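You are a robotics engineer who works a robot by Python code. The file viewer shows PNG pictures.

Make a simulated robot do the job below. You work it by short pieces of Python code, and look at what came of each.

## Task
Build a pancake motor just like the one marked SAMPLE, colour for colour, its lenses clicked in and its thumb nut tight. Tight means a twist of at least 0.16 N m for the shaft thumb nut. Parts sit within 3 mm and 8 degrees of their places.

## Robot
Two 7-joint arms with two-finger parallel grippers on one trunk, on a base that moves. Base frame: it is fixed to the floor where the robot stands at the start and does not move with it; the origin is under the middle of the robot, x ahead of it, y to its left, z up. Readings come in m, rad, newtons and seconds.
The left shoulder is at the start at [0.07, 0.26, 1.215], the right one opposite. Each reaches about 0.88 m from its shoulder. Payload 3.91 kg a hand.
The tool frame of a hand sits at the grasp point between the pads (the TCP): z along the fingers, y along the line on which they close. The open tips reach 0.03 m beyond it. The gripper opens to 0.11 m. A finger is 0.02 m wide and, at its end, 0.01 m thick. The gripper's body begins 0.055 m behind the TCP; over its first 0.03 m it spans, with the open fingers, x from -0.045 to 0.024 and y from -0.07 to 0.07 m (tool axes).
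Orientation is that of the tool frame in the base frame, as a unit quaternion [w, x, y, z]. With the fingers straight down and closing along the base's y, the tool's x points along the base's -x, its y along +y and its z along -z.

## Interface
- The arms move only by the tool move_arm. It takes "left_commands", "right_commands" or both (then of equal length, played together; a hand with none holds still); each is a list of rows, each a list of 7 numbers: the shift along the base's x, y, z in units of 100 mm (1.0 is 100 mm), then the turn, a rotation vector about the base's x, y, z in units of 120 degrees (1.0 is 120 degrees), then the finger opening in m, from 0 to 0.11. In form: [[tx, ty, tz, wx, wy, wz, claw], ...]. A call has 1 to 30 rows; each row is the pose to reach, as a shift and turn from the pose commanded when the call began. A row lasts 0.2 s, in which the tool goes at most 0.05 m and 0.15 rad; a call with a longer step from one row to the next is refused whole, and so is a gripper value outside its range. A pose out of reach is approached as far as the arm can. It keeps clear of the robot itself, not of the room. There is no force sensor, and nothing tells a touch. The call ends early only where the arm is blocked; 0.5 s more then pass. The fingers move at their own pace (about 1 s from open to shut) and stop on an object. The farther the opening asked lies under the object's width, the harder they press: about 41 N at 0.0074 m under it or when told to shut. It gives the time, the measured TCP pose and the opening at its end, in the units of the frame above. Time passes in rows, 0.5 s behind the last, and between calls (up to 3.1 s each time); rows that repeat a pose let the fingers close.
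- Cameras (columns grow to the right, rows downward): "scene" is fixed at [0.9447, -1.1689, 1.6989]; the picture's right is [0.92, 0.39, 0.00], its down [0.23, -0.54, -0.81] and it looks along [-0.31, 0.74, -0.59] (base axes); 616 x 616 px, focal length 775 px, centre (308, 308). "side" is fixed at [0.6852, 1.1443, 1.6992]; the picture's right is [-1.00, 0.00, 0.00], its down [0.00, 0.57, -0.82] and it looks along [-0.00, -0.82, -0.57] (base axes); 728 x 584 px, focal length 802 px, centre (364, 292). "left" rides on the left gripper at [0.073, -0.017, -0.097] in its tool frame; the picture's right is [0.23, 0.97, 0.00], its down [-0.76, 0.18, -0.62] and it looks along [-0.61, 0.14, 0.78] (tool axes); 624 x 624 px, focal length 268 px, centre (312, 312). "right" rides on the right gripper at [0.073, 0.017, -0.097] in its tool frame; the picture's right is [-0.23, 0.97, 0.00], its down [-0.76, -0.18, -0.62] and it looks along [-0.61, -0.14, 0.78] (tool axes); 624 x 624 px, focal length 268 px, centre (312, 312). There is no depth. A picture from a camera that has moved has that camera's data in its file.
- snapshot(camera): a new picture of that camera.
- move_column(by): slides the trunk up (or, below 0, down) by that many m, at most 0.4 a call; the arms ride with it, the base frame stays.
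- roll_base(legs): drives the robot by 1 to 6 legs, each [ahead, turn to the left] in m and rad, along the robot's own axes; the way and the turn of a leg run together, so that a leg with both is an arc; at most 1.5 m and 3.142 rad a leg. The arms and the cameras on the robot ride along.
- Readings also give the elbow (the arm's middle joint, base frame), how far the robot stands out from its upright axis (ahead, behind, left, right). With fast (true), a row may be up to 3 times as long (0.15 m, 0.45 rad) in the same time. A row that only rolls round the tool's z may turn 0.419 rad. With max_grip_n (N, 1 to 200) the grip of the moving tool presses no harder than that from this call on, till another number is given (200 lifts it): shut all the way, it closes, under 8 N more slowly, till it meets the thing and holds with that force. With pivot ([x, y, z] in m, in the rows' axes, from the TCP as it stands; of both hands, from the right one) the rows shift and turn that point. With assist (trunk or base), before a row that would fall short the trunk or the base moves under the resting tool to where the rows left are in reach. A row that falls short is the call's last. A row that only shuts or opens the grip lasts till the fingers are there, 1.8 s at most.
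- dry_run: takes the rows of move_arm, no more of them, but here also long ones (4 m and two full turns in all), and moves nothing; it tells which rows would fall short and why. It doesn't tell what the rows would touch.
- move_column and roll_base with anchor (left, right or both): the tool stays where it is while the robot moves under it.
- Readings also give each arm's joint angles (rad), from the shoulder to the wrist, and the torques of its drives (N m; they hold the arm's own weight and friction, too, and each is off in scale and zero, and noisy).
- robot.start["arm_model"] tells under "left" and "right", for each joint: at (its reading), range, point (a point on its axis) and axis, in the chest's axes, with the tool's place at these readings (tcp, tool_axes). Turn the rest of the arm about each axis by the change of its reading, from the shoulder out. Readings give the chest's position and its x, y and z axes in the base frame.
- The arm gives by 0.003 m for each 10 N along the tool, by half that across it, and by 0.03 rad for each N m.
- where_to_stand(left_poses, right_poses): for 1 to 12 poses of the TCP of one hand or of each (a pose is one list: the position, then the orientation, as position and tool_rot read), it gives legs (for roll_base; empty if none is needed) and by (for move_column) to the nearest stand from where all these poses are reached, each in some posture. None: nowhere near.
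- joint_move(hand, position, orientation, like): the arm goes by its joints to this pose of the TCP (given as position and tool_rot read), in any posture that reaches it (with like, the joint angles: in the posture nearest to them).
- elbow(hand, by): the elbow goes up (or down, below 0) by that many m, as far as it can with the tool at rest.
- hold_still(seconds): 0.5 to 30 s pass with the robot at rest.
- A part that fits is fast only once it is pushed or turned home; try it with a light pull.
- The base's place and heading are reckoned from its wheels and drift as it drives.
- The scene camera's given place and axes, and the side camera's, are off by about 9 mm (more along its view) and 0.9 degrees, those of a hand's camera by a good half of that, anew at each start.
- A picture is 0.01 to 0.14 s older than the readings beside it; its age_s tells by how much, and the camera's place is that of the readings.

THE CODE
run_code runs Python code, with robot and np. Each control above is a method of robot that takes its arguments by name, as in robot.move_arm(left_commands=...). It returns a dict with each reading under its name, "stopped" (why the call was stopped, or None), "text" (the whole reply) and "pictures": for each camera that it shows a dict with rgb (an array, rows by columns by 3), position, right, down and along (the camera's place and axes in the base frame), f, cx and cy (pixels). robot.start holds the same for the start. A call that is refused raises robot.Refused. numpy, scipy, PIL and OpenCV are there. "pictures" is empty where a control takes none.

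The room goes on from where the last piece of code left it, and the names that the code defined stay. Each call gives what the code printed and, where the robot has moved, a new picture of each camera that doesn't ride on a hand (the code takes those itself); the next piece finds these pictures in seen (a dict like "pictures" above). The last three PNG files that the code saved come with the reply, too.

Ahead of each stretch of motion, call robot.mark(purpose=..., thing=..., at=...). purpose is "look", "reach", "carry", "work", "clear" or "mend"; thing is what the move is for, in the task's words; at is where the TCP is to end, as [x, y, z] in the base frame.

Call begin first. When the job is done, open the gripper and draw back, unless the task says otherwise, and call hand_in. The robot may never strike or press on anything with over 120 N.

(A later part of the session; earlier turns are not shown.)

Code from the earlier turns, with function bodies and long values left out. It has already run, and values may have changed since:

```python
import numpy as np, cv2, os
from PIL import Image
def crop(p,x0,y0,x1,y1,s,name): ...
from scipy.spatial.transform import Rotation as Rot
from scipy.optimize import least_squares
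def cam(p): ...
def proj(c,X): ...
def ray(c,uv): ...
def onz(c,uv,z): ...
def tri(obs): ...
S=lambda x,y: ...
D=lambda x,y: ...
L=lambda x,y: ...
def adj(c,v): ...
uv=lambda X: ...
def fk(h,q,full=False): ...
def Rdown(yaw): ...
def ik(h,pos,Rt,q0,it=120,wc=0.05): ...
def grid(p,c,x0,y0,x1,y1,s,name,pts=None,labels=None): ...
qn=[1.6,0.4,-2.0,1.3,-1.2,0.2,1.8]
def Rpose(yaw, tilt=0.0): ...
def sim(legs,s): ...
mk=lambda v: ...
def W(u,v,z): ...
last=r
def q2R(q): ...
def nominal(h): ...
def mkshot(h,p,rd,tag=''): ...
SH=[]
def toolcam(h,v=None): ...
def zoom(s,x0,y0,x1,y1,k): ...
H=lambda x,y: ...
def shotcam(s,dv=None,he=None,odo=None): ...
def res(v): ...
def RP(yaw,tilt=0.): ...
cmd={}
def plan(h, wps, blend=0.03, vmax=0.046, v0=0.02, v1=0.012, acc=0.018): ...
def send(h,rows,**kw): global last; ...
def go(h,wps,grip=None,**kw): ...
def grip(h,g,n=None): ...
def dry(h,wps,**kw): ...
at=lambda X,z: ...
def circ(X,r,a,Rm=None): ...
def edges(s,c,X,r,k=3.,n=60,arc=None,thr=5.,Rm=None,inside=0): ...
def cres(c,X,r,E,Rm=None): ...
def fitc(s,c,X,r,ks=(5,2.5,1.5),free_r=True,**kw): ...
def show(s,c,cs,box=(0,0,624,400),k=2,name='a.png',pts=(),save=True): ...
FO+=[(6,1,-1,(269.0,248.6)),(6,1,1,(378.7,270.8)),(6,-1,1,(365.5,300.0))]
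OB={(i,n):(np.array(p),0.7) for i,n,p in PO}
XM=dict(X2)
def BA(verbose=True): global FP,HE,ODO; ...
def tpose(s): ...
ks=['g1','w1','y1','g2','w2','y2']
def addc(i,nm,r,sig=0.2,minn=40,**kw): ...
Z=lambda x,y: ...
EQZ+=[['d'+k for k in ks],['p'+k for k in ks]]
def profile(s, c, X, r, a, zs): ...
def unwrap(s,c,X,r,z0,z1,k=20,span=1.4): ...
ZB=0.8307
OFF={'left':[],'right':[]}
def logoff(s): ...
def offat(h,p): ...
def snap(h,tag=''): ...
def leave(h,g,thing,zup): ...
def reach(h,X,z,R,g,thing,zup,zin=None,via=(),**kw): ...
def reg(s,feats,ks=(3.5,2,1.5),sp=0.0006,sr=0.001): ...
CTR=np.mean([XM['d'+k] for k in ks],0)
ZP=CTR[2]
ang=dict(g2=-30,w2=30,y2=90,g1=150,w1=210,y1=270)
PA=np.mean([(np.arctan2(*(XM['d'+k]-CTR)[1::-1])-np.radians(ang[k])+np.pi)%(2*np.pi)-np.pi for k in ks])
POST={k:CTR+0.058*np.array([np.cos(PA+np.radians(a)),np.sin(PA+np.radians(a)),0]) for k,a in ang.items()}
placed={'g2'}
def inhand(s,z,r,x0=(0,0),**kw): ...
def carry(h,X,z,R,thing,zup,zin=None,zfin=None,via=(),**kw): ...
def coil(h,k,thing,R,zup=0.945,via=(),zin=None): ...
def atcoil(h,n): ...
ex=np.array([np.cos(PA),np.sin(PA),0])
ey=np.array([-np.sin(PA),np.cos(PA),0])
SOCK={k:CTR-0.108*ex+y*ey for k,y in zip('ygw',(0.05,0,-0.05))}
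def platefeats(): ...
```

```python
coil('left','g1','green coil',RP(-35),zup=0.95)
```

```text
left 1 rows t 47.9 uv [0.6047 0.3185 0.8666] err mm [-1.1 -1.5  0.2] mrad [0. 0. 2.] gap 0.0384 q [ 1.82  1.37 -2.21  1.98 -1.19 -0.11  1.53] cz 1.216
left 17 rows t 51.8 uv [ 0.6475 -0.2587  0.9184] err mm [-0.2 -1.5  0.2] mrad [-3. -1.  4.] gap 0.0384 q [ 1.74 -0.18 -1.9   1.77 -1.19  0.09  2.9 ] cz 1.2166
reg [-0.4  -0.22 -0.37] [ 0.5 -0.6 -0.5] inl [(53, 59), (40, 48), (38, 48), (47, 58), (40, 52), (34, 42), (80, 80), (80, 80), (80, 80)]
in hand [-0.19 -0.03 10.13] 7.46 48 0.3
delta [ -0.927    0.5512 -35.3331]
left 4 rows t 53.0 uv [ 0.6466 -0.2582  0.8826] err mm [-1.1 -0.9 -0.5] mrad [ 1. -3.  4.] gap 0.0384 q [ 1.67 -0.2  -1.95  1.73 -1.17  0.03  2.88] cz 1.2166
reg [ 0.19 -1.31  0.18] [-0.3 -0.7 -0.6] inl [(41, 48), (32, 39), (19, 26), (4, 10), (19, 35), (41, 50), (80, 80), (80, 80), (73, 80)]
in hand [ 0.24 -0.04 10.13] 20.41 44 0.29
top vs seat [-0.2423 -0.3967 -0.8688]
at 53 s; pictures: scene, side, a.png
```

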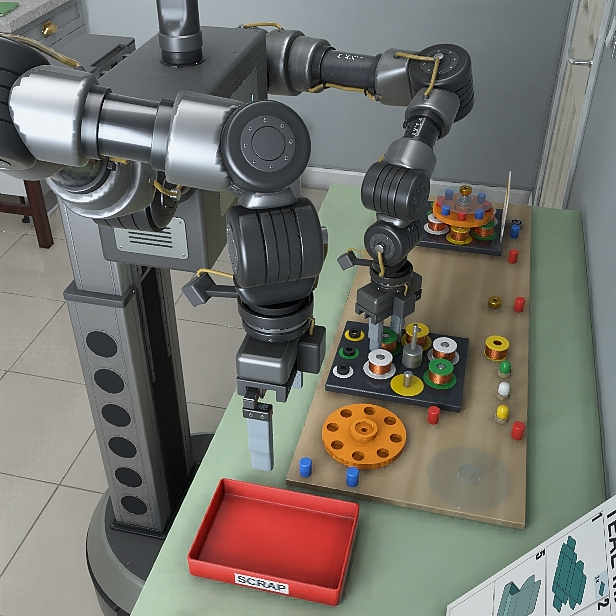

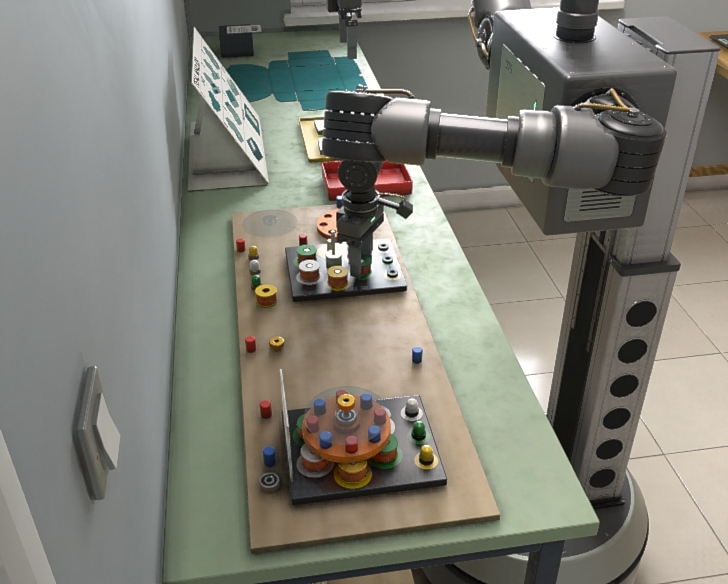

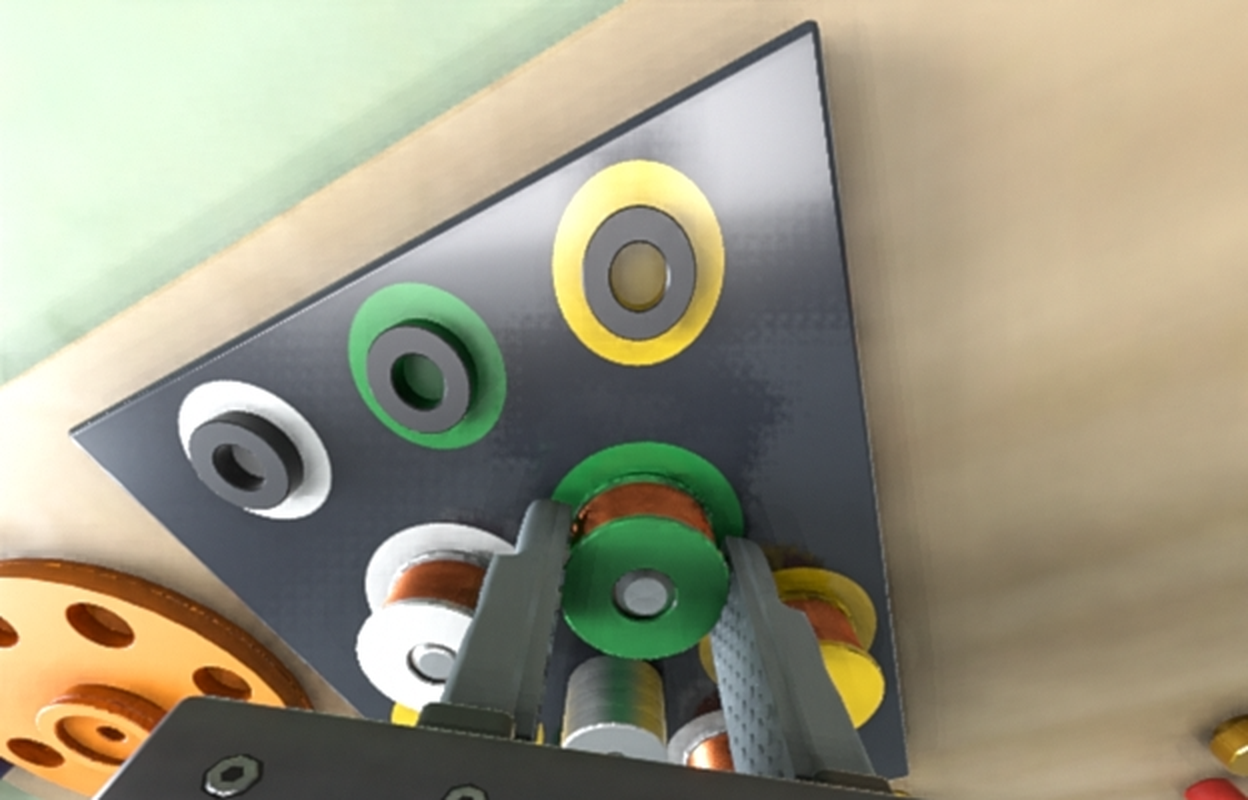

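```python
leave('left',0.047,'green coil',0.95)
T=at(XM['r2'],0.935); T=T-offat('left',T)
robot.mark(purpose='reach',thing='red magnet',at=at(XM['r2'],0.868).tolist())
go('left',[(at(cmd['left']['p'],0.975),None,None),(W(0.80,0.02,0.975),RP(-45),0.03),(T,None,None)],blend=0.05)
sL=snap('left','pre r2'); logoff(sL); crop(sL,0,0,624,400,2,'a.png')
print(last['right_position'],cmd['right'])
dry('right',[(at(XM['cy2'],0.98),RP(45),0.052),(at(XM['cy2'],0.867),None,None)])
```

```text
left 1 rows t 53.9 uv [ 0.6466 -0.2582  0.8826] err mm [-1.5 -2.3 -0. ] mrad [ 2. -1.  4.] gap 0.0474 q [ 1.67 -0.2  -1.95  1.73 -1.17  0.03  2.88] cz 1.2166
left 13 rows t 56.8 uv [0.8548 0.0983 0.9351] err mm [-0.5 -1.7  1. ] mrad [-1. -2. -0.] gap 0.0303 q [ 1.83  0.48 -2.2   1.38 -1.11  0.32  1.69] cz 1.2163
[0.7016, -0.6511, 1.1559] {'p': array([ 0.7032, -0.6491,  1.1561]), 'R': array([[-0.9876, -0.1571,  0.    ],
       [-0.1571,  0.9876,  0.    ],
       [ 0.    ,  0.    , -1.    ]]), 'g': 0.11}
right hand would fall short: row 9, 10, 11, 12, 13, 14, 15, 16, 17, 18 (row 9: joint 1, 2 at its end (1 is at the shoulder); short by 0.007 m and 0.0 rad; another posture of the arm reaches the last pose; with assist the robot looks for a place from which the rows are in reach)
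at 57 s; pictures: scene, side, a.png
```

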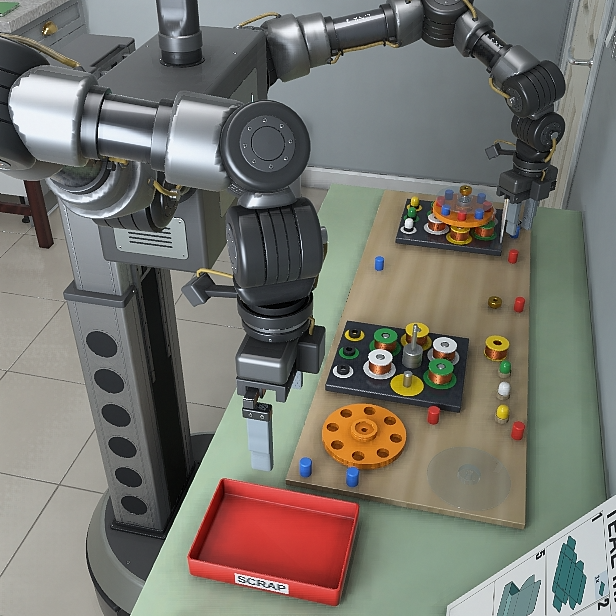

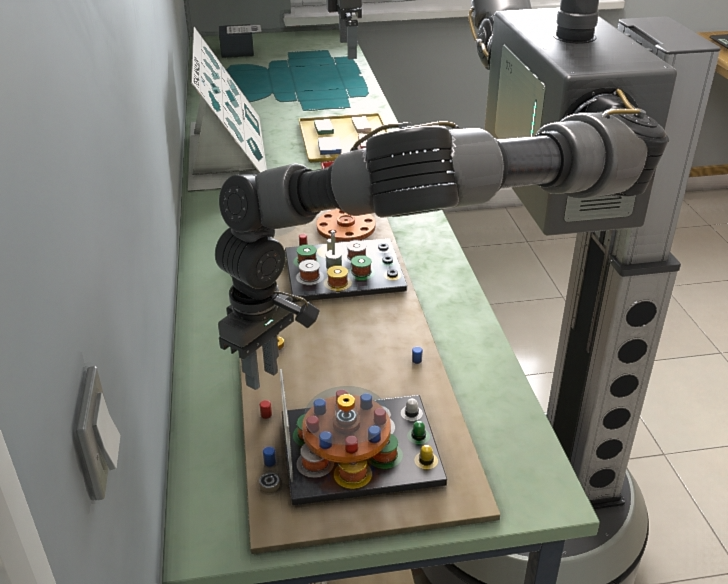

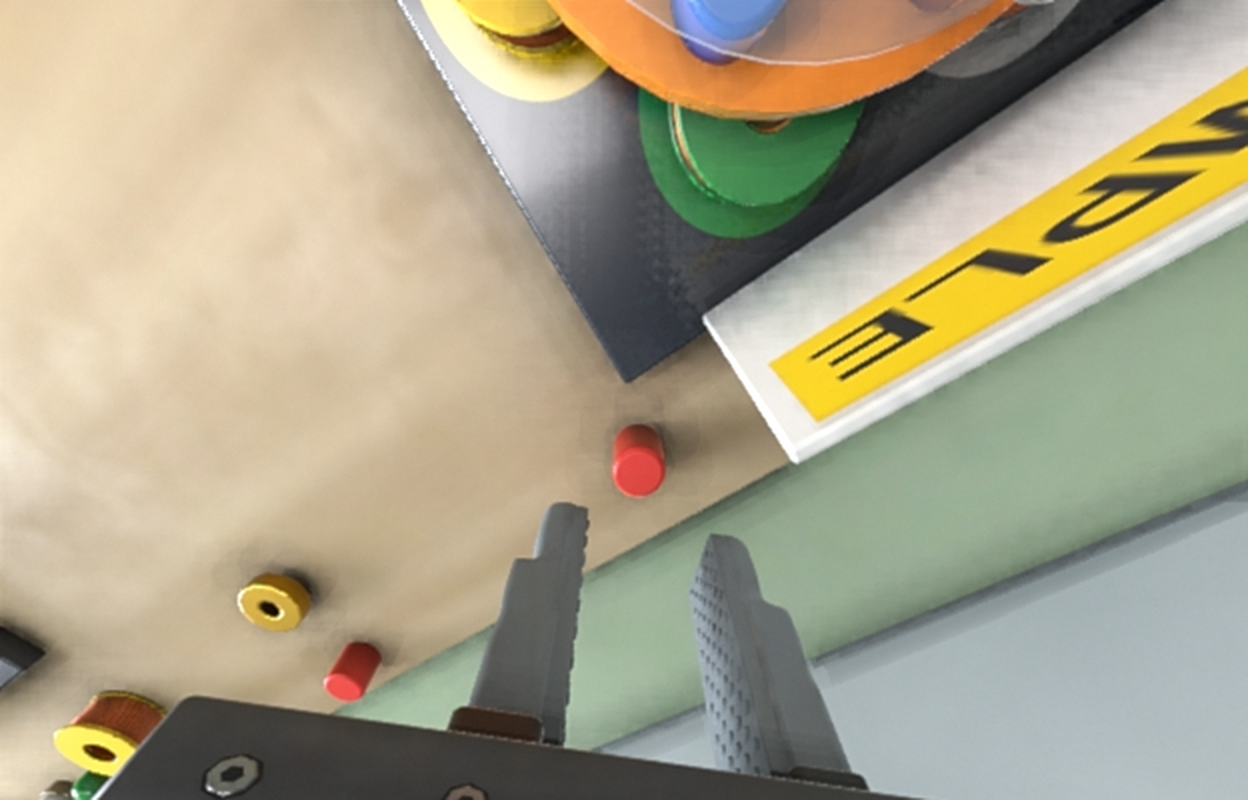

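```python
cp=np.array(last['chest position']); cR=np.array(last['chest axes']).T
def ikw(h,p,R,q0=qn): return ik(h,cR.T@(p-cp),cR.T@R,q0,100)
qa=np.array(last['right_joint angles'])
for tg in [W(0.76,-0.36,1.08),W(0.80,-0.27,1.04),at(XM['cy2'],1.02)]:
    qb,e,mg=ikw('right',tg,RP(45)); print(uv(tg),qb,e,mg)
    for t in np.linspace(0,1,7):
        p,R,pts,_=fk('right',qa+(qb-qa)*t,True); print('  ',uv(cp+cR@p),'tilt',round(np.degrees(np.arccos(-R[2,2]))),'wrist',uv(cp+cR@pts[5]),'elbow',uv(cp+cR@pts[3]))
c5=shotcam(SH[5]);c4=shotcam(SH[4]);c3=shotcam(SH[3])
print('stand',uv(onz(c5,(268,183),0.82)),uv(onz(c5,(190,190),0.82)),uv(tri([(c5,(195,28)),(c4,(616,495))])),uv(onz(c3,H(711,563),0.825)))
```

```text
[ 0.76 -0.36  1.08] [ 2.178   0.3192 -2.0906  1.83   -1.1253  0.4768  2.2572] 4.155523372088793e-16 0.3407565132827528
   [ 0.5952 -0.7493  1.1559] tilt 0 wrist [ 0.5955 -0.7493  1.3459] elbow [ 0.3492 -0.7607  1.4537]
   [ 0.5809 -0.7513  1.0754] tilt 20 wrist [ 0.5598 -0.8118  1.2543] elbow [ 0.3039 -0.8244  1.3403]
   [ 0.6219 -0.6754  1.0055] tilt 37 wrist [ 0.5996 -0.7865  1.158 ] elbow [ 0.3434 -0.8447  1.2269]
   [ 0.6788 -0.5552  0.9857] tilt 45 wrist [ 0.6807 -0.6905  1.1191] elbow [ 0.4463 -0.8207  1.169 ]
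   [ 0.7138 -0.4386  1.0044] tilt 42 wrist [ 0.7462 -0.5616  1.1455] elbow [ 0.5613 -0.7579  1.1938]
   [ 0.731  -0.3675  1.0338] tilt 26 wrist [ 0.7683 -0.4417  1.2046] elbow [ 0.6337 -0.6662  1.2894]
   [ 0.76 -0.36  1.08] tilt 0 wrist [ 0.76 -0.36  1.27] elbow [ 0.6308 -0.5576  1.4135]
[ 0.8  -0.27  1.04] [ 2.0363  0.0718 -2.0758  1.526  -1.1225  0.484   2.2356] 2.5201597435871913e-16 0.3435465301186753
   [ 0.5952 -0.7493  1.1559] tilt 0 wrist [ 0.5955 -0.7493  1.3459] elbow [ 0.3492 -0.7607  1.4537]
   [ 0.5899 -0.7551  1.0631] tilt 22 wrist [ 0.5678 -0.8217  1.2397] elbow [ 0.3119 -0.8291  1.3268]
   [ 0.6406 -0.6725  0.9793] tilt 40 wrist [ 0.6193 -0.7921  1.1254] elbow [ 0.3637 -0.8428  1.2019]
   [ 0.7064 -0.5344  0.9506] tilt 49 wrist [ 0.7141 -0.678   1.0748] elbow [ 0.4792 -0.8015  1.1382]
   [ 0.7454 -0.3949  0.9658] tilt 46 wrist [ 0.7883 -0.5236  1.0989] elbow [ 0.6018 -0.7141  1.1622]
   [ 0.7642 -0.3015  0.9936] tilt 28 wrist [ 0.8118 -0.3776  1.1611] elbow [ 0.674  -0.5959  1.2568]
   [ 0.8  -0.27  1.04] tilt 0 wrist [ 0.8  -0.27  1.23] elbow [ 0.6653 -0.4644  1.3732]
[ 0.8339 -0.2132  1.02  ] [ 1.9525 -0.1203 -2.1139  1.2013 -1.1456  0.5608  2.1286] 5.296621109264738e-16 0.2811253222125575
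   [ 0.5952 -0.7493  1.1559] tilt 0 wrist [ 0.5955 -0.7493  1.3459] elbow [ 0.3492 -0.7607  1.4537]
   [ 0.5953 -0.761   1.0531] tilt 24 wrist [ 0.5725 -0.8335  1.2272] elbow [ 0.3173 -0.8324  1.3157]
   [ 0.652  -0.6747  0.9554] tilt 43 wrist [ 0.6321 -0.8025  1.0945] elbow [ 0.3779 -0.8395  1.1813]
   [ 0.7236 -0.5239  0.9161] tilt 53 wrist [ 0.7374 -0.6747  1.0309] elbow [ 0.5017 -0.7828  1.1137]
   [ 0.767  -0.3702  0.9274] tilt 49 wrist [ 0.8202 -0.5028  1.0526] elbow [ 0.6265 -0.6753  1.1381]
   [ 0.7915 -0.2642  0.9587] tilt 30 wrist [ 0.8486 -0.3405  1.1231] elbow [ 0.6921 -0.5375  1.232 ]
   [ 0.8339 -0.2132  1.02  ] tilt 0 wrist [ 0.8339 -0.2132  1.21  ] elbow [ 0.6709 -0.3925  1.3402]
stand [ 0.8012 -0.7285  0.82  ] [ 0.9874 -0.723   0.82  ] [ 0.9249 -0.8088  1.1732] [ 0.8031 -0.7153  0.825 ]
at 57 s; pictures: none, as the robot has not moved
```

```python
tg=W(0.75,-0.38,1.11); qb,e,mg=ikw('right',tg,RP(45)); print(qb,e,mg)
zs=[ (cp+cR@fk('right',qa+(qb-qa)*t)[0])[2] for t in np.linspace(0,1,21)]; print(min(zs))
qq=Rot.from_matrix(RP(45)).as_quat(); qq=[qq[3],*qq[:3]]
robot.mark(purpose='reach',thing='yellow coil',at=at(XM['cy2'],0.867).tolist())
last=robot.joint_move(hand='right',position=[float(x) for x in tg],orientation=[float(x) for x in qq],like=[float(x) for x in qb]); print(last['text'])
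cmd['right']=dict(p=tg.copy(),R=RP(45),g=0.11)
a=snap('right','over'); print(uv(a['p']-tg)*1e3,Rot.from_matrix(a['R']@RP(45).T).as_rotvec()); crop(a,0,0,624,400,2,'a.png')
```

```text
[ 2.2594  0.3674 -2.1026  1.8703 -1.138   0.5343  2.2377] 2.8539819251389085e-16 0.32812520956967983
1.0008627550016906
t: 61.9
left_position: [0.8297, 0.2253, 0.936]
left_tool_rot: [0.002, 0.31, 0.951, 0.0]
left_finger_gap: 0.0303
left_joint angles: [1.831, 0.476, -2.194, 1.384, -1.112, 0.314, 1.691]
left_joint torques: [20.43, -3.87, 6.12, -6.15, -0.07, 0.04, -0.15]
left_elbow: [0.6163, 0.3072, 1.2859]
right_position: [0.7988, -0.2622, 1.1098]
right_tool_rot: [-0.001, -0.452, 0.892, 0.0]
right_finger_gap: 0.11
right_joint angles: [2.244, 0.374, -2.073, 1.861, -1.171, 0.532, 2.224]
right_joint torques: [18.96, -0.18, 6.77, -2.23, -0.03, 0.03, -0.01]
right_elbow: [0.692, -0.4788, 1.4291]
trunk travel left (down, up): [-0.725, 0.215]
robot x, y, heading: [0.275, -0.167, 0.153]
stands out: [0.664, 0.284, 0.495, 0.446]
chest position: [0.2773, -0.1658, 1.2163]
chest axes: [[0.9876, 0.157, -0.0002], [-0.157, 0.9876, 0.0], [0.0002, 0.0, 1.0]]
[ 0.7418 -0.4415 -0.5472] [-0.0017  0.0015 -0.0002]
at 62 s; pictures: scene, side, a.png
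```

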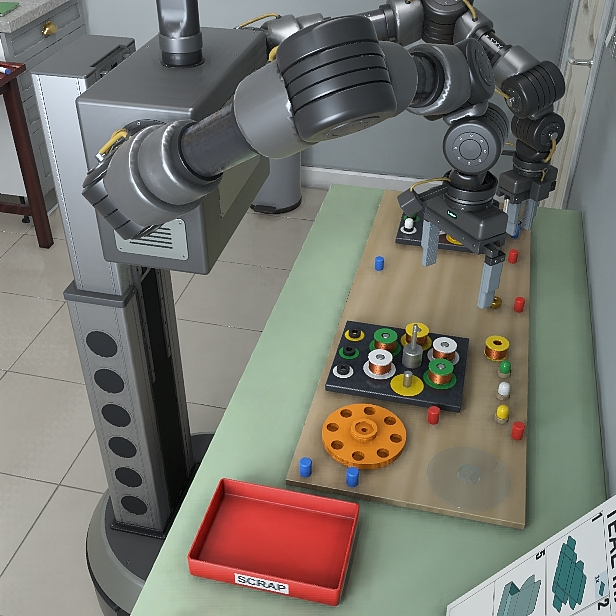

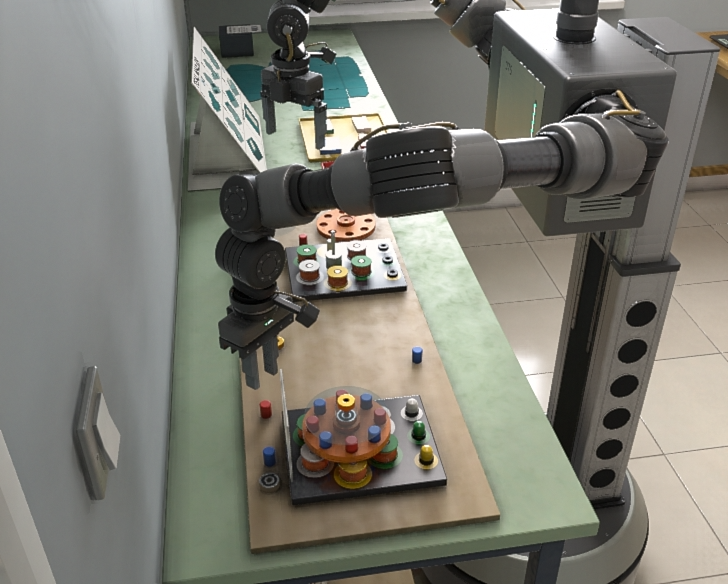

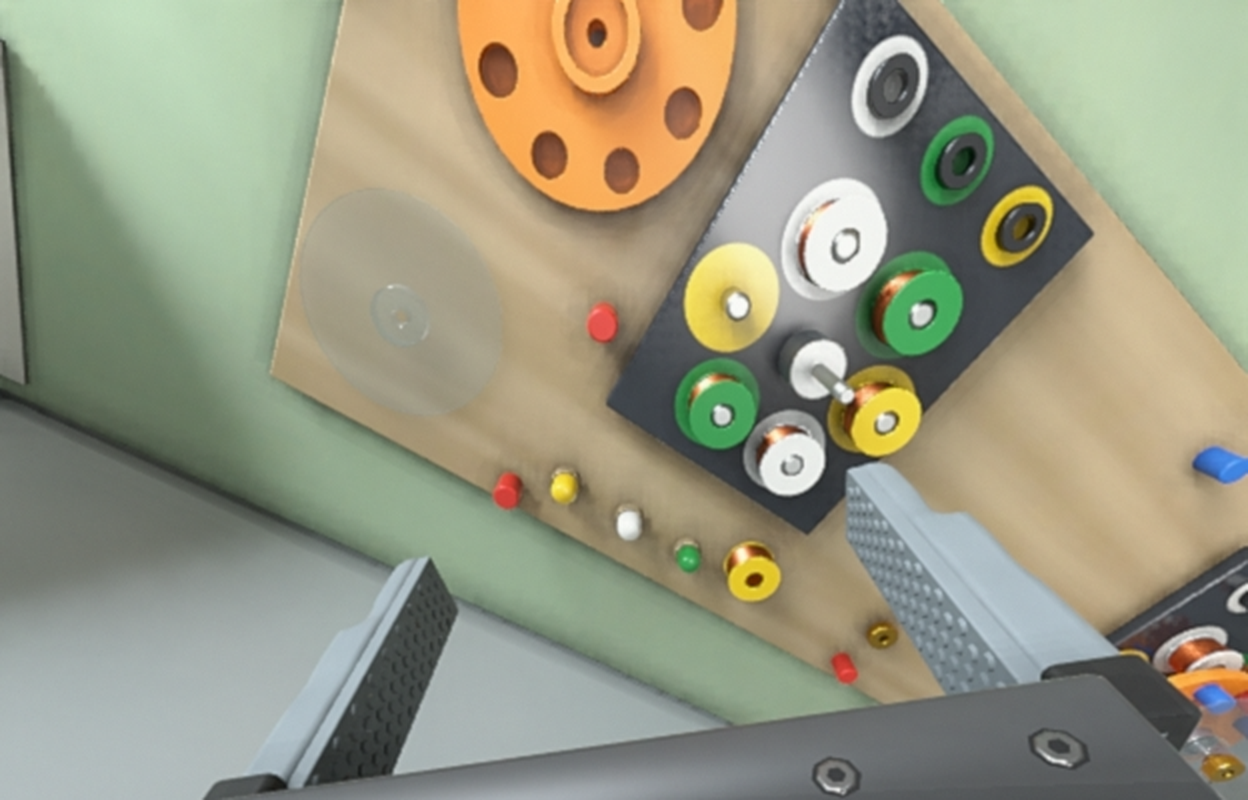

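```python
print([(s['i'],s['tag']) for s in SH])
iR=len(SH)-1
for k in 'ygw': XM['e'+k]=SOCK[k].copy()
EQZ.append(['e'+k for k in 'ygw']+['dy1'])
for s in SH[10:]:
    if s['tag'].startswith(('hover','seat','over')) and s['i']>10:
        i=s['i']; c=shotcam(s)
        for n,rr in [('d'+k,0.0272) for k in ks]+[('e'+k,0.0172) for k in 'ygw']:
            f=fitc(s,c,XM[n],rr,ks=(3,2,1.5),n=80)
            if f and f['n']>=72 and f['rms']<0.17 and abs(f['r']-rr)<0.0003: OB[(i,n)]=(proj(c,f['X']),0.15); print(i,n,end='; ')
addc(iR,'cy2',0.007,0.25,ks=(3,2,1.5)); addc(iR,'r3',0.0085,0.5,30,ks=(2,1.5))
for n,p in dict(rotor=(597,33),shaft=(843,395),pg2=(722,414),pw2=(792,465),py2=(886,422),pg1=(922,314),pw1=(846,244),py1=(737,306),nut=(882,637),r4=(506,498),r1=(847,675)).items(): OB[(iR,n)]=(H(*p),0.6)
sd=BA(False)
T=at(XM['cy2'],0.93)
go('right',[(at(T,0.99),RP(35),0.052),(T,None,None)],blend=0.06)
a=snap('right','pre cy2'); crop(a,0,0,624,400,2,'a.png')
Image.fromarray(np.hstack([zoom(a,225,255,285,335,10),zoom(a,345,235,405,315,10)])).save('b.png')
```

```text
[(0, 'start'), (1, 'start'), (2, 'stand'), (3, 'stand'), (4, 'fixed'), (5, 'fixed'), (6, 'pre cg2'), (7, 'down cg2'), (8, 'hold cg2'), (9, 'hover pg2'), (10, 'seat pg2'), (11, 'down cw2'), (12, 'hover w2'), (13, 'seat w2'), (14, 'down cy1'), (15, 'hover y2'), (16, 'seat y2'), (17, 'down cw1'), (18, 'hover w1'), (19, 'seat w1'), (20, 'down cg1'), (21, 'hover g1'), (22, 'seat g1'), (23, 'pre r2'), (24, 'over')]
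12 dw1; 12 dy2; 13 dy2; 15 dg1; 15 dw1; 15 ey; 15 eg; 16 dg1; 16 dw1; 18 dg1; 18 eg; 18 ew; 19 dg1; 19 eg; 19 ew; 21 ey; 21 eg; 21 ew; 22 ey; 22 eg; 22 ew; 24 dy1; 24 ey; 24 eg; 24 ew; cost 80.1 n 752 
HE [-1.9836 -3.4465  3.6148  3.081   2.7579  8.3409  0.7603 -2.5933 -0.0005  3.6527 -1.1962 -3.94  ] 
sd [0.4035 0.2459 0.8281 1.1541 1.5644 1.0348 0.4306 0.2825 0.8047 1.5124 1.6505 1.2034] 
odo [-0.0021  0.0015  0.0036] fp [0.0097 0.0009 0.0299]
right 8 rows t 63.7 uv [ 0.8337 -0.2129  0.93  ] err mm [0.1 2.4 0.1] mrad [-2.  1.  5.] gap 0.052 q [ 1.8  -0.14 -2.18  1.17 -1.05  0.45  2.32] cz 1.2148
at 64 s; pictures: scene, side, a.png, b.png
```

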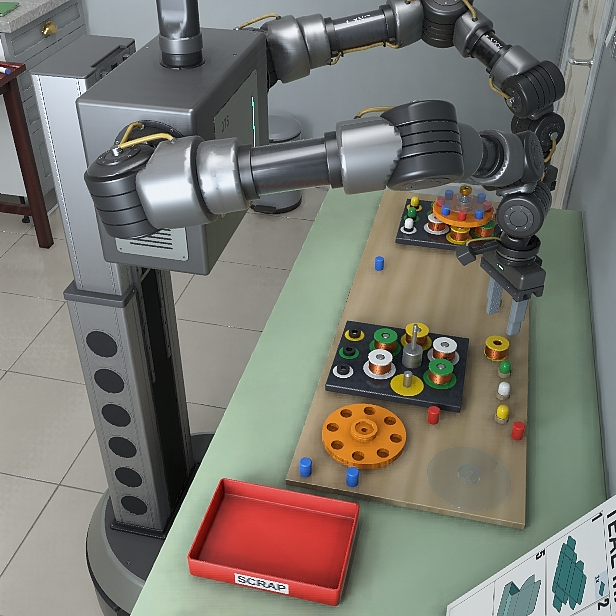

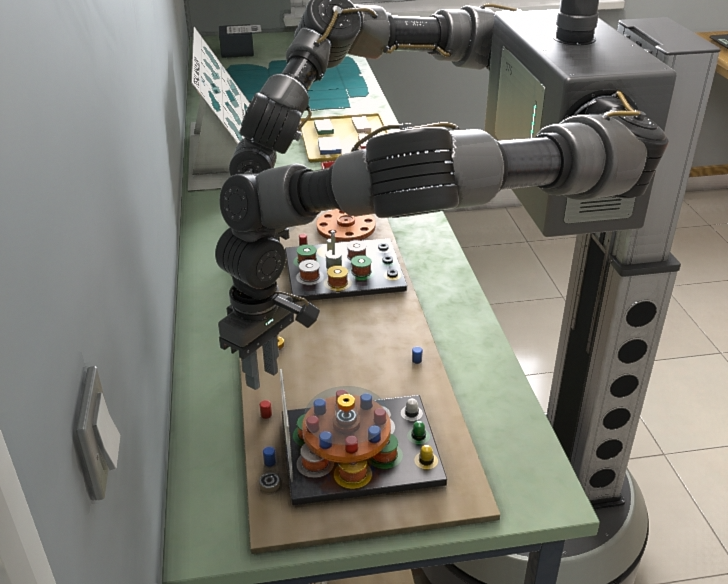

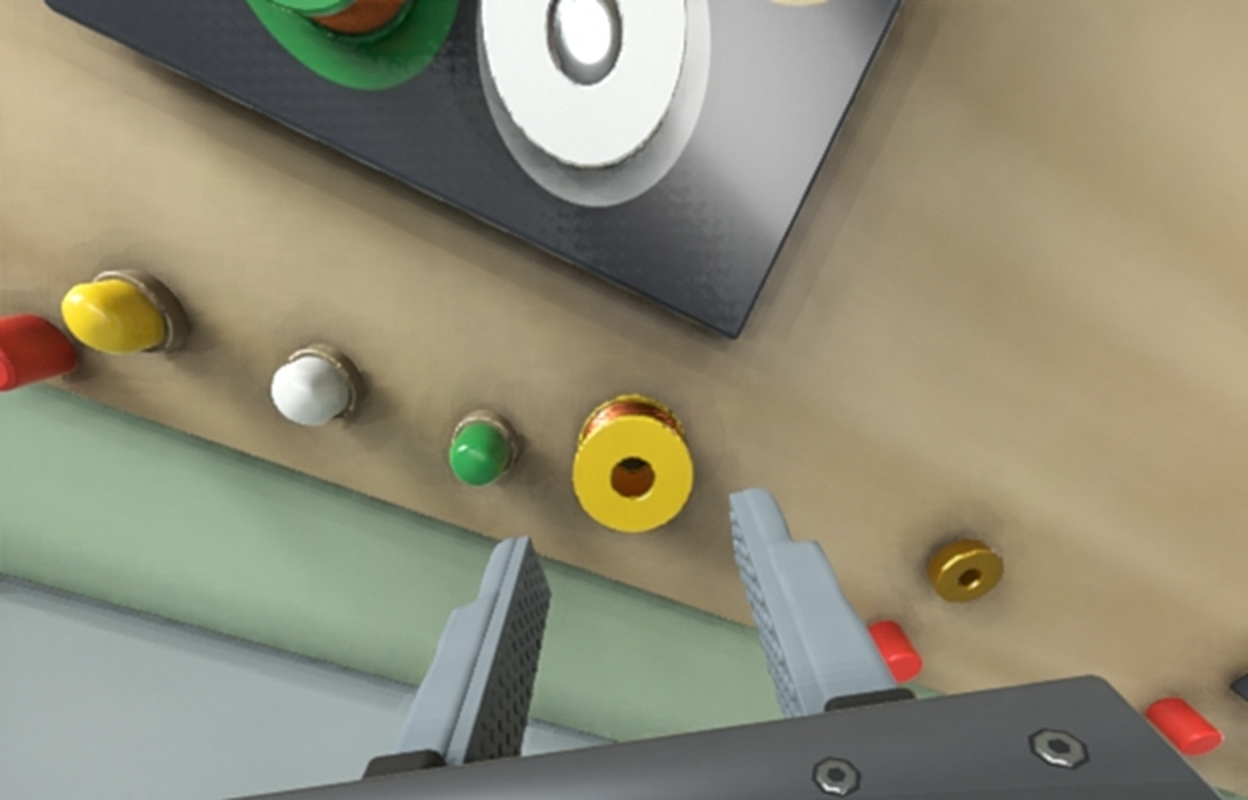

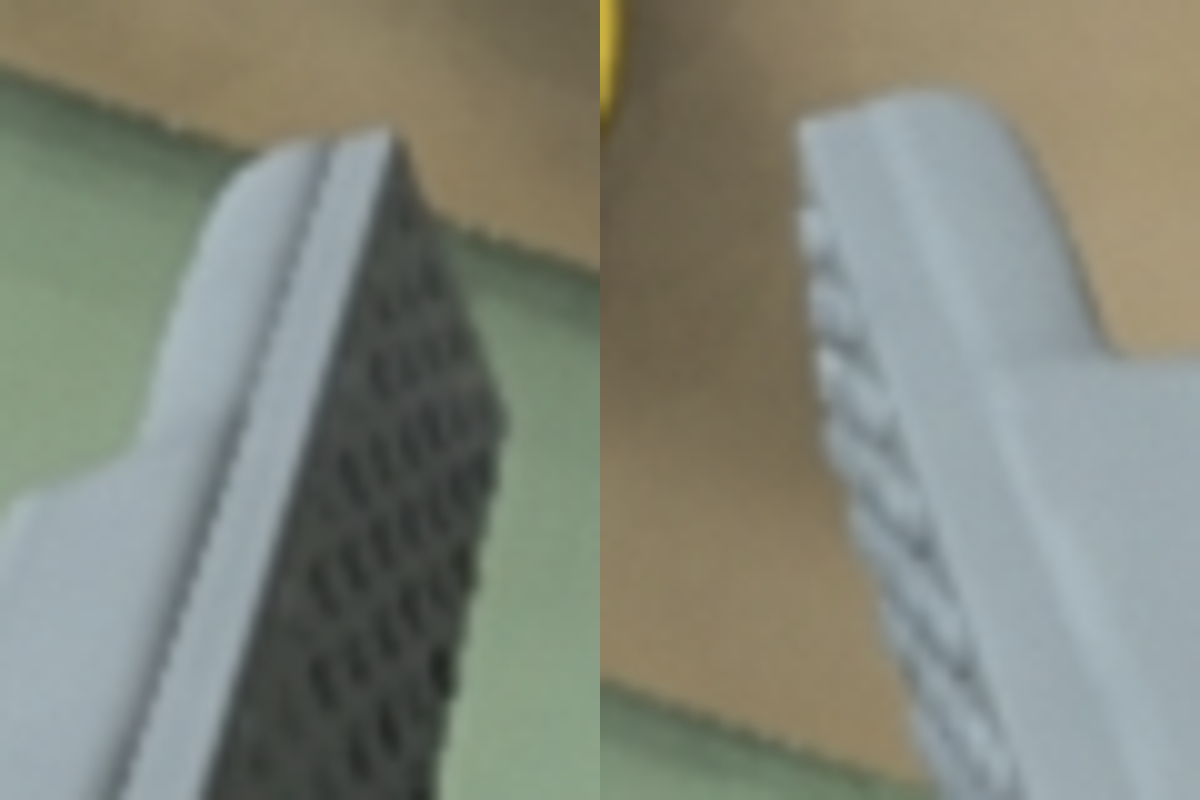

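```python
i=len(SH)-1
FO+=[(i,1,-1,(264.3,267.5)),(i,-1,-1,(276.0,296.0)),(i,1,1,(364.6,247.2))]
addc(i,'cy2',0.0074,0.2,ks=(4,2,1.5)); addc(i,'nut',0.004,0.4,30,ks=(3,1.5))
sd=BA(False); logoff(SH[i]); print(uv(OFF['right'][-1][1])*1e3,uv(XM['cy2']))
T=at(XM['cy2'],0.867)-OFF['right'][-1][1]
go('right',[(T,None,None)])
atcoil('right','cy2'); crop(SH[-1],0,0,624,400,2,'a.png')
```

```text
cost 84.6 n 768 
HE [-1.9079 -3.4722  3.5386  3.0218  2.5806  8.0662  0.789  -2.5783 -0.0615  3.9931 -1.367  -4.3287] 
sd [0.3514 0.2274 0.7783 1.1105 1.5467 1.005  0.3821 0.2598 0.7758 1.4712 1.6133 1.1275] 
odo [-0.0022  0.0016  0.0035] fp [0.0097 0.0009 0.0299]
[ 1.1984  1.2578 -0.6946] [ 0.8336 -0.2127  0.8573]
right 4 rows t 65.0 uv [ 0.8324 -0.214   0.8677] err mm [-0.9  1.3 -1.3] mrad [-4. -1.  5.] gap 0.052 q [ 1.68 -0.16 -2.22  1.11 -1.01  0.37  2.3 ] cz 1.2148
in hand [-1.49 -0.42  9.83] 7.35 60 0.25
at 65 s; pictures: scene, side, a.png
```

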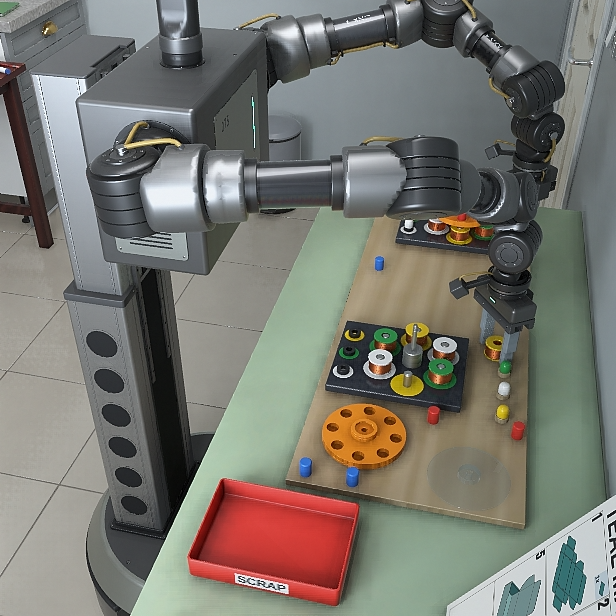

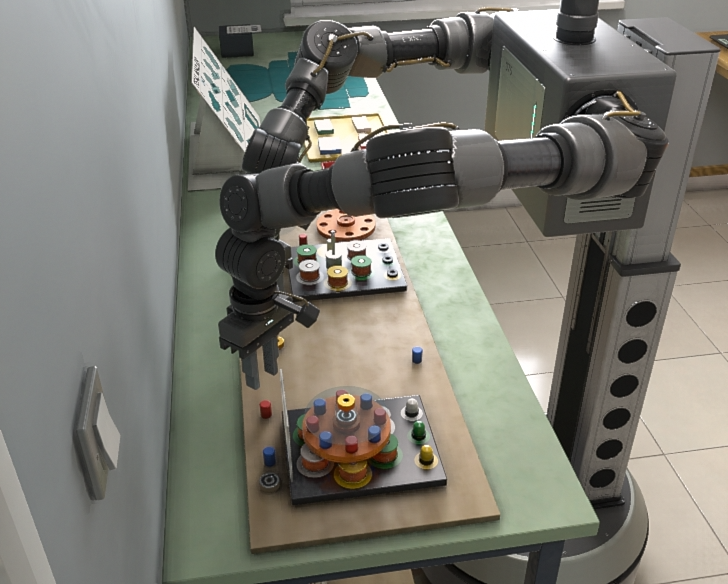

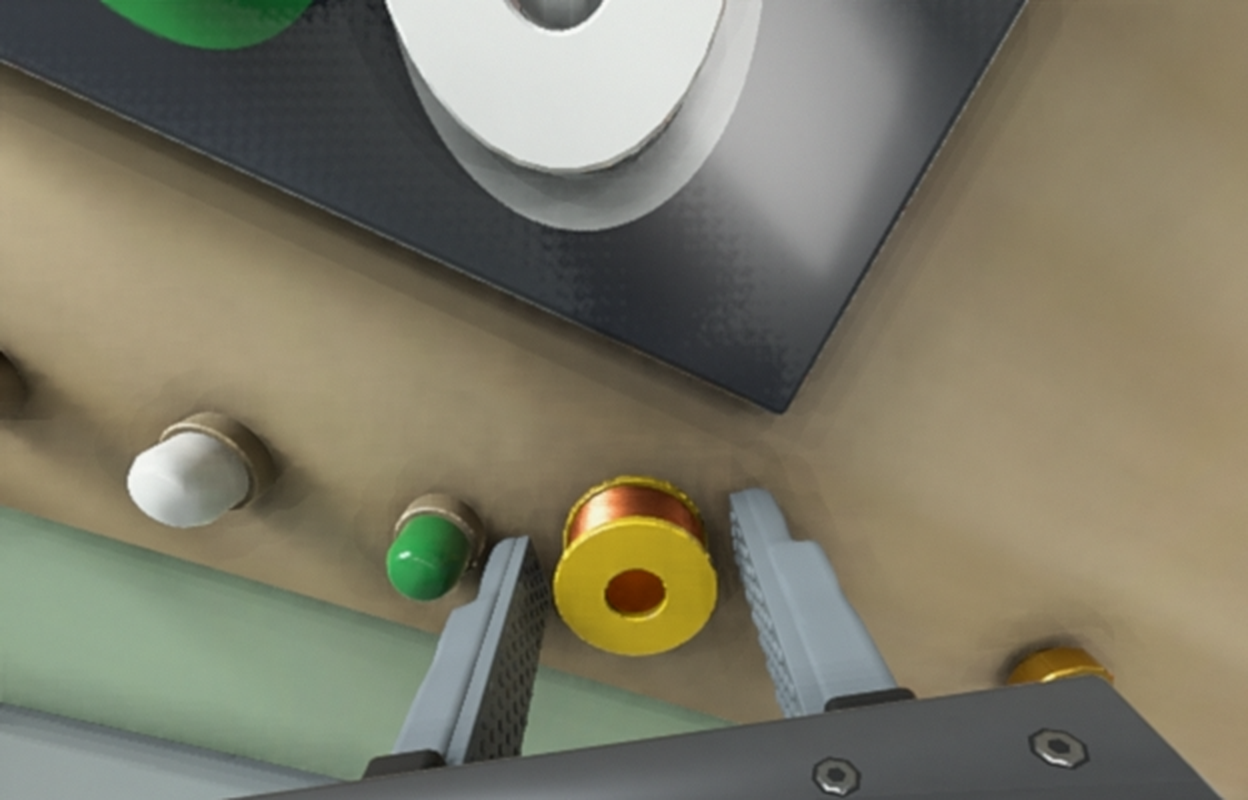

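```python
def update():
    global CTR,ZP,PA,POST,SOCK,ex,ey,ZB
    CTR=np.mean([XM['d'+k] for k in ks],0); ZP=CTR[2]; ZB=ZP-0.0162
    PA=np.mean([(np.arctan2(*(XM['d'+k]-CTR)[1::-1])-np.radians(ang[k])+np.pi)%(2*np.pi)-np.pi for k in ks])
    ex=np.array([np.cos(PA),np.sin(PA),0]); ey=np.array([-np.sin(PA),np.cos(PA),0])
    POST={k:CTR+0.058*np.array([np.cos(PA+np.radians(a)),np.sin(PA+np.radians(a)),0]) for k,a in ang.items()}
    SOCK={k:CTR-0.108*ex+y*ey for k,y in zip('ygw',(0.05,0,-0.05))}
    print('ctr',uv(CTR),np.degrees(PA),[np.round(uv(XM['e'+k]-SOCK[k])*1e3,2) for k in SOCK],[np.round(uv(XM['d'+k]-POST[k])*1e3,2) for k in ks])
update()
def coil(h,k,thing,R,zup=0.945,via=(),zin=None):
    zt=tpose(SH[-1])[0][2]-(ZB+0.026)
    grip(h,0.0,18)
    carry(h,POST[k],ZP+0.026+zt+0.034,R,thing,zup,zin,zfin=ZP+0.026+zt,via=via)
    s=snap(h,'hover '+k); n=reg(s,platefeats()); f=inhand(s,zt,0.0074); logoff(s)
    pt,Rt=tpose(s); dlt=POST[k]-(pt+Rt@(f['X']+[0,0,0.026])); print('delta',uv(dlt)*1e3)
    if n<60 or f['n']<30 or np.linalg.norm(dlt[:2])>0.004: crop(s,0,0,624,400,2,'a.png'); raise RuntimeError('check')
    T=cmd[h]['p']+dlt-[0,0,0.0004]
    go(h,[(T+[0,0,0.029],None,None),(T,None,None)],blend=0.003,vmax=0.016,v0=0.006,v1=0.006,acc=0.005)
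    s=snap(h,'seat '+k); reg(s,platefeats()); g=inhand(s,zt,0.02,f['X']); pt,Rt=tpose(s); print('top vs seat',uv(pt+Rt@g['X']-POST[k]-[0,0,.026])*1e3)
    placed.add(k); crop(s,0,0,624,400,2,'a.png')
coil('right','y1','yellow coil',RP(35),zup=0.974)
crop(SH[-2],0,0,624,400,2,'b.png')
```

```text
ctr [ 0.6961 -0.2881  0.8477] 8.61648075181054 [array([-0.1 , -0.11,  0.16]), array([-0.03, -0.08,  0.19]), array([-0.02,  0.  ,  0.11])] [array([-0.07,  0.07,  0.13]), array([-0.03, -0.09, -0.04]), array([0.05, 0.02, 0.09]), array([-0.01,  0.04, -0.05]), array([ 0.01, -0.06, -0.08]), array([ 0.05,  0.01, -0.05])]
right 1 rows t 66.3 uv [ 0.8324 -0.214   0.8677] err mm [ 2.   1.4 -0.4] mrad [-4. -1.  1.] gap 0.0396 q [ 1.68 -0.16 -2.21  1.1  -1.01  0.37  2.3 ] cz 1.2148
right 9 rows t 68.5 uv [ 0.6958 -0.3471  0.9177] err mm [ 0.4 -2.2 -0.2] mrad [-4. -1.  1.] gap 0.0392 q [ 1.82  0.32 -2.06  2.04 -1.1   0.03  2.63] cz 1.2116
reg [ 0.03  0.63 -0.41] [-1.2  1.  -1.1] inl [(47, 58), (54, 55), (47, 57), (18, 39), (27, 41), (44, 57), (53, 59), (80, 80), (55, 55)]
in hand [-0.46 -0.03  9.04] 7.21 58 0.19
delta [  0.0383   2.22   -34.5973]
right 5 rows t 69.7 uv [ 0.6958 -0.3448  0.8827] err mm [-1.4 -0.7  0.7] mrad [-4.  1.  1.] gap 0.0392 q [ 1.74  0.3  -2.09  2.   -1.09 -0.03  2.61] cz 1.2117
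reg [-0.1  -0.58  0.44] [-1.2  0.4 -1.1] inl [(41, 47), (52, 53), (43, 59), (47, 57), (14, 27), (29, 38), (24, 24), (67, 72), (45, 45)]
in hand [-0.23  0.28  9.04] 20.16 42 0.27
top vs seat [-1.2873  0.0562  0.8092]
at 70 s; pictures: scene, side, a.png, b.png
```

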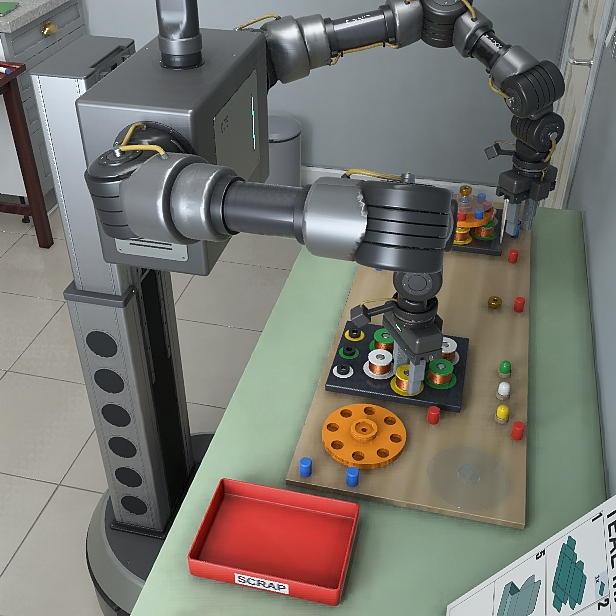

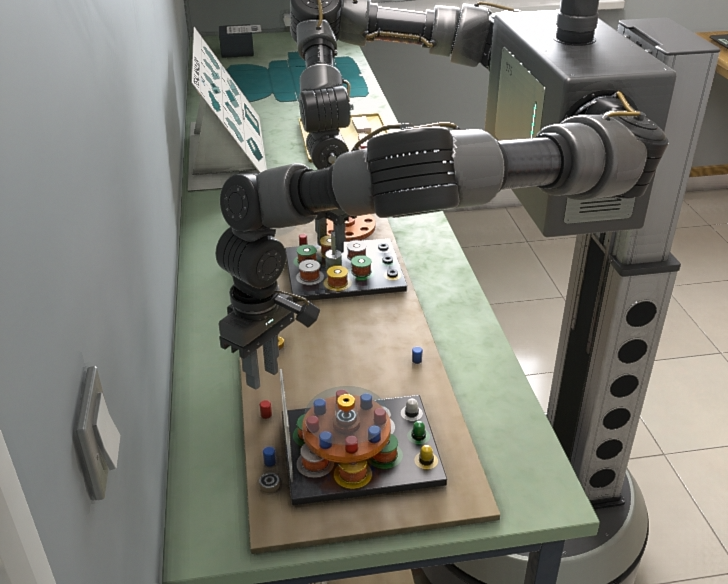

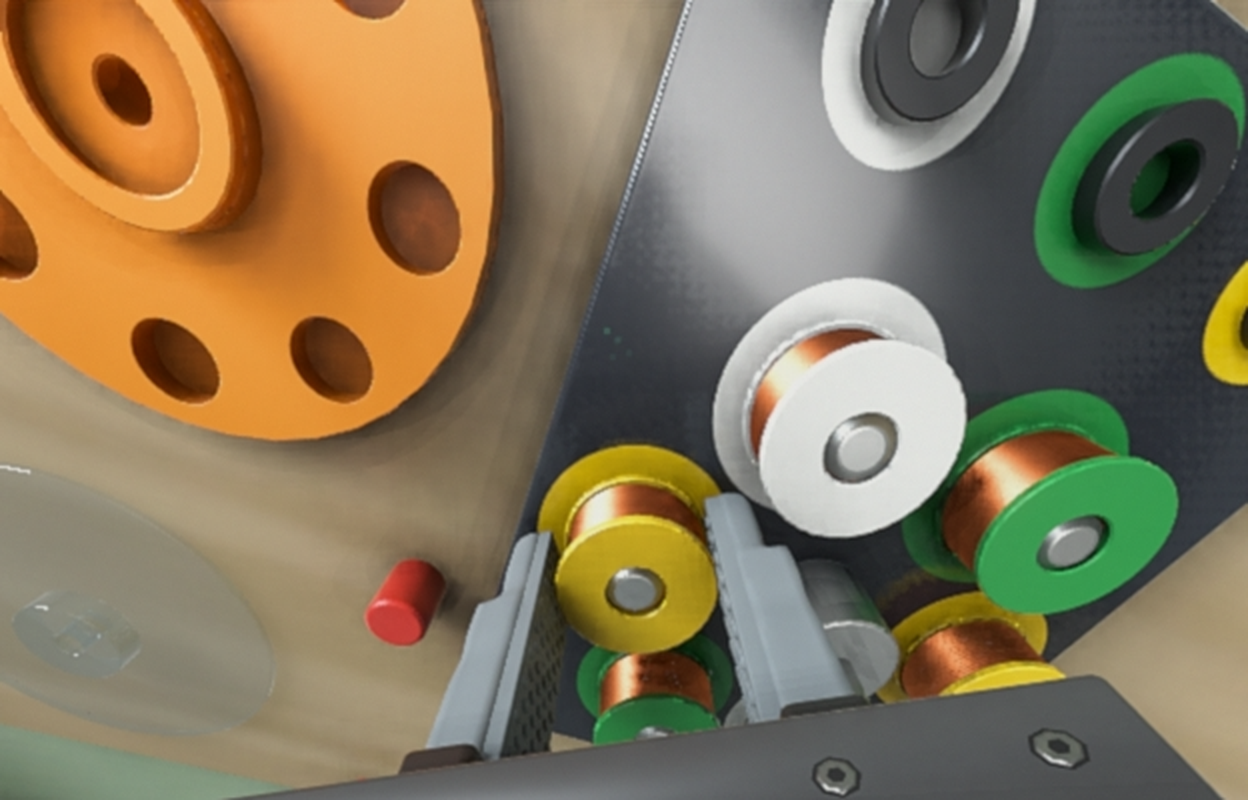

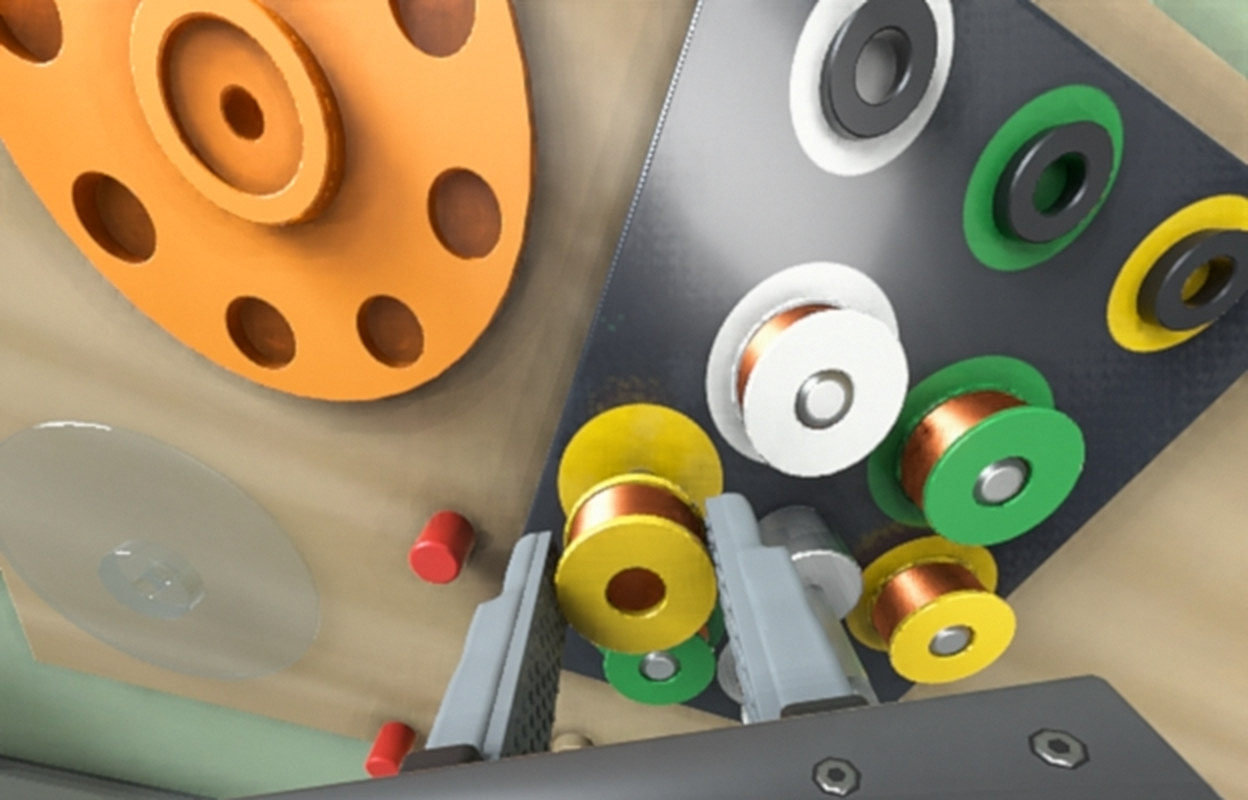

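```python
for s in SH:
    if 'cmd' in s and 'dv' in s and s['tag'].startswith(('hover','seat')): print(s['i'],s['tag'],np.round(uv(tpose(s)[0]-s['cmd'])*1e3,1))
for i in(27,28):
    reg(SH[i],platefeats())
# socket ring height
for i in (19,22,27,28):
    s=SH[i];c=shotcam(s)
    for k in 'ygw':
        X=at(SOCK[k],ZP+0.0065); E=edges(s,c,X,0.00575,3)
        if len(E)<40: continue
        o=least_squares(lambda v:cres(c,at(X,v[0]),v[1],E),[X[2],0.00575],loss='cauchy',f_scale=.3,x_scale=1e-3); print(i,k,(o.x[0]-ZP)*1e3,o.x[1]*1e3,np.median(np.abs(o.fun)))
Image.fromarray(np.hstack([zoom(SH[26],50,190,260,320,6)])).save('a.png')
Image.fromarray(np.hstack([zoom(SH[25],20,120,280,260,5)])).save('b.png')
Image.fromarray(np.hstack([zoom(SH[17],445,185,575,295,8)])).save('c.png')
```

```text
9 hover pg2 [-0.5 -0.2 -0.1]
12 hover w2 [-1.3  0.4  0.1]
13 seat w2 [-1.5  0.2  0.5]
15 hover y2 [-1.3 -1.1  0.6]
16 seat y2 [-1.1 -1.3  0.7]
18 hover w1 [-1.6 -0.   1.6]
19 seat w1 [-1.5 -0.3  1.7]
21 hover g1 [-0.6 -0.8  0.3]
22 seat g1 [-0.5 -1.4 -0.1]
27 hover y1 [-0.3 -1.2 -0.4]
28 seat y1 [-1.2 -1.5  0.8]
reg [ 0.03  0.63 -0.41] [-1.2  1.  -1.1] inl [(47, 58), (54, 55), (47, 57), (18, 39), (27, 41), (44, 57), (53, 59), (80, 80), (55, 55)]
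reg [-0.1  -0.58  0.44] [-1.2  0.4 -1.1] inl [(41, 47), (52, 53), (43, 59), (47, 57), (14, 27), (29, 38), (24, 24), (67, 72), (45, 45)]
19 y 7.40897845094457 5.377807290264535 0.25905029373489724
19 g 7.604349443020242 5.839191775771766 0.07044141753138547
19 w 7.840773992257688 5.792098327467518 0.15946263338740008
22 y 7.678294522744489 5.901729069799535 0.19572307258599747
22 g 7.9633195759445385 5.7485283228096415 0.09518694883474843
22 w 7.838016153242311 5.731649278363047 0.15237646931436152
27 y 7.3772120545499975 5.276875114606844 0.1881098396466951
27 g 7.066940952280221 5.4340907543040915 0.1954798529715478
27 w 7.295125837474714 5.343979673839761 0.3602309815300007
28 g 7.289587787392859 5.356778620169299 0.17001160933163487
at 70 s; pictures: a.png, b.png, c.png
```

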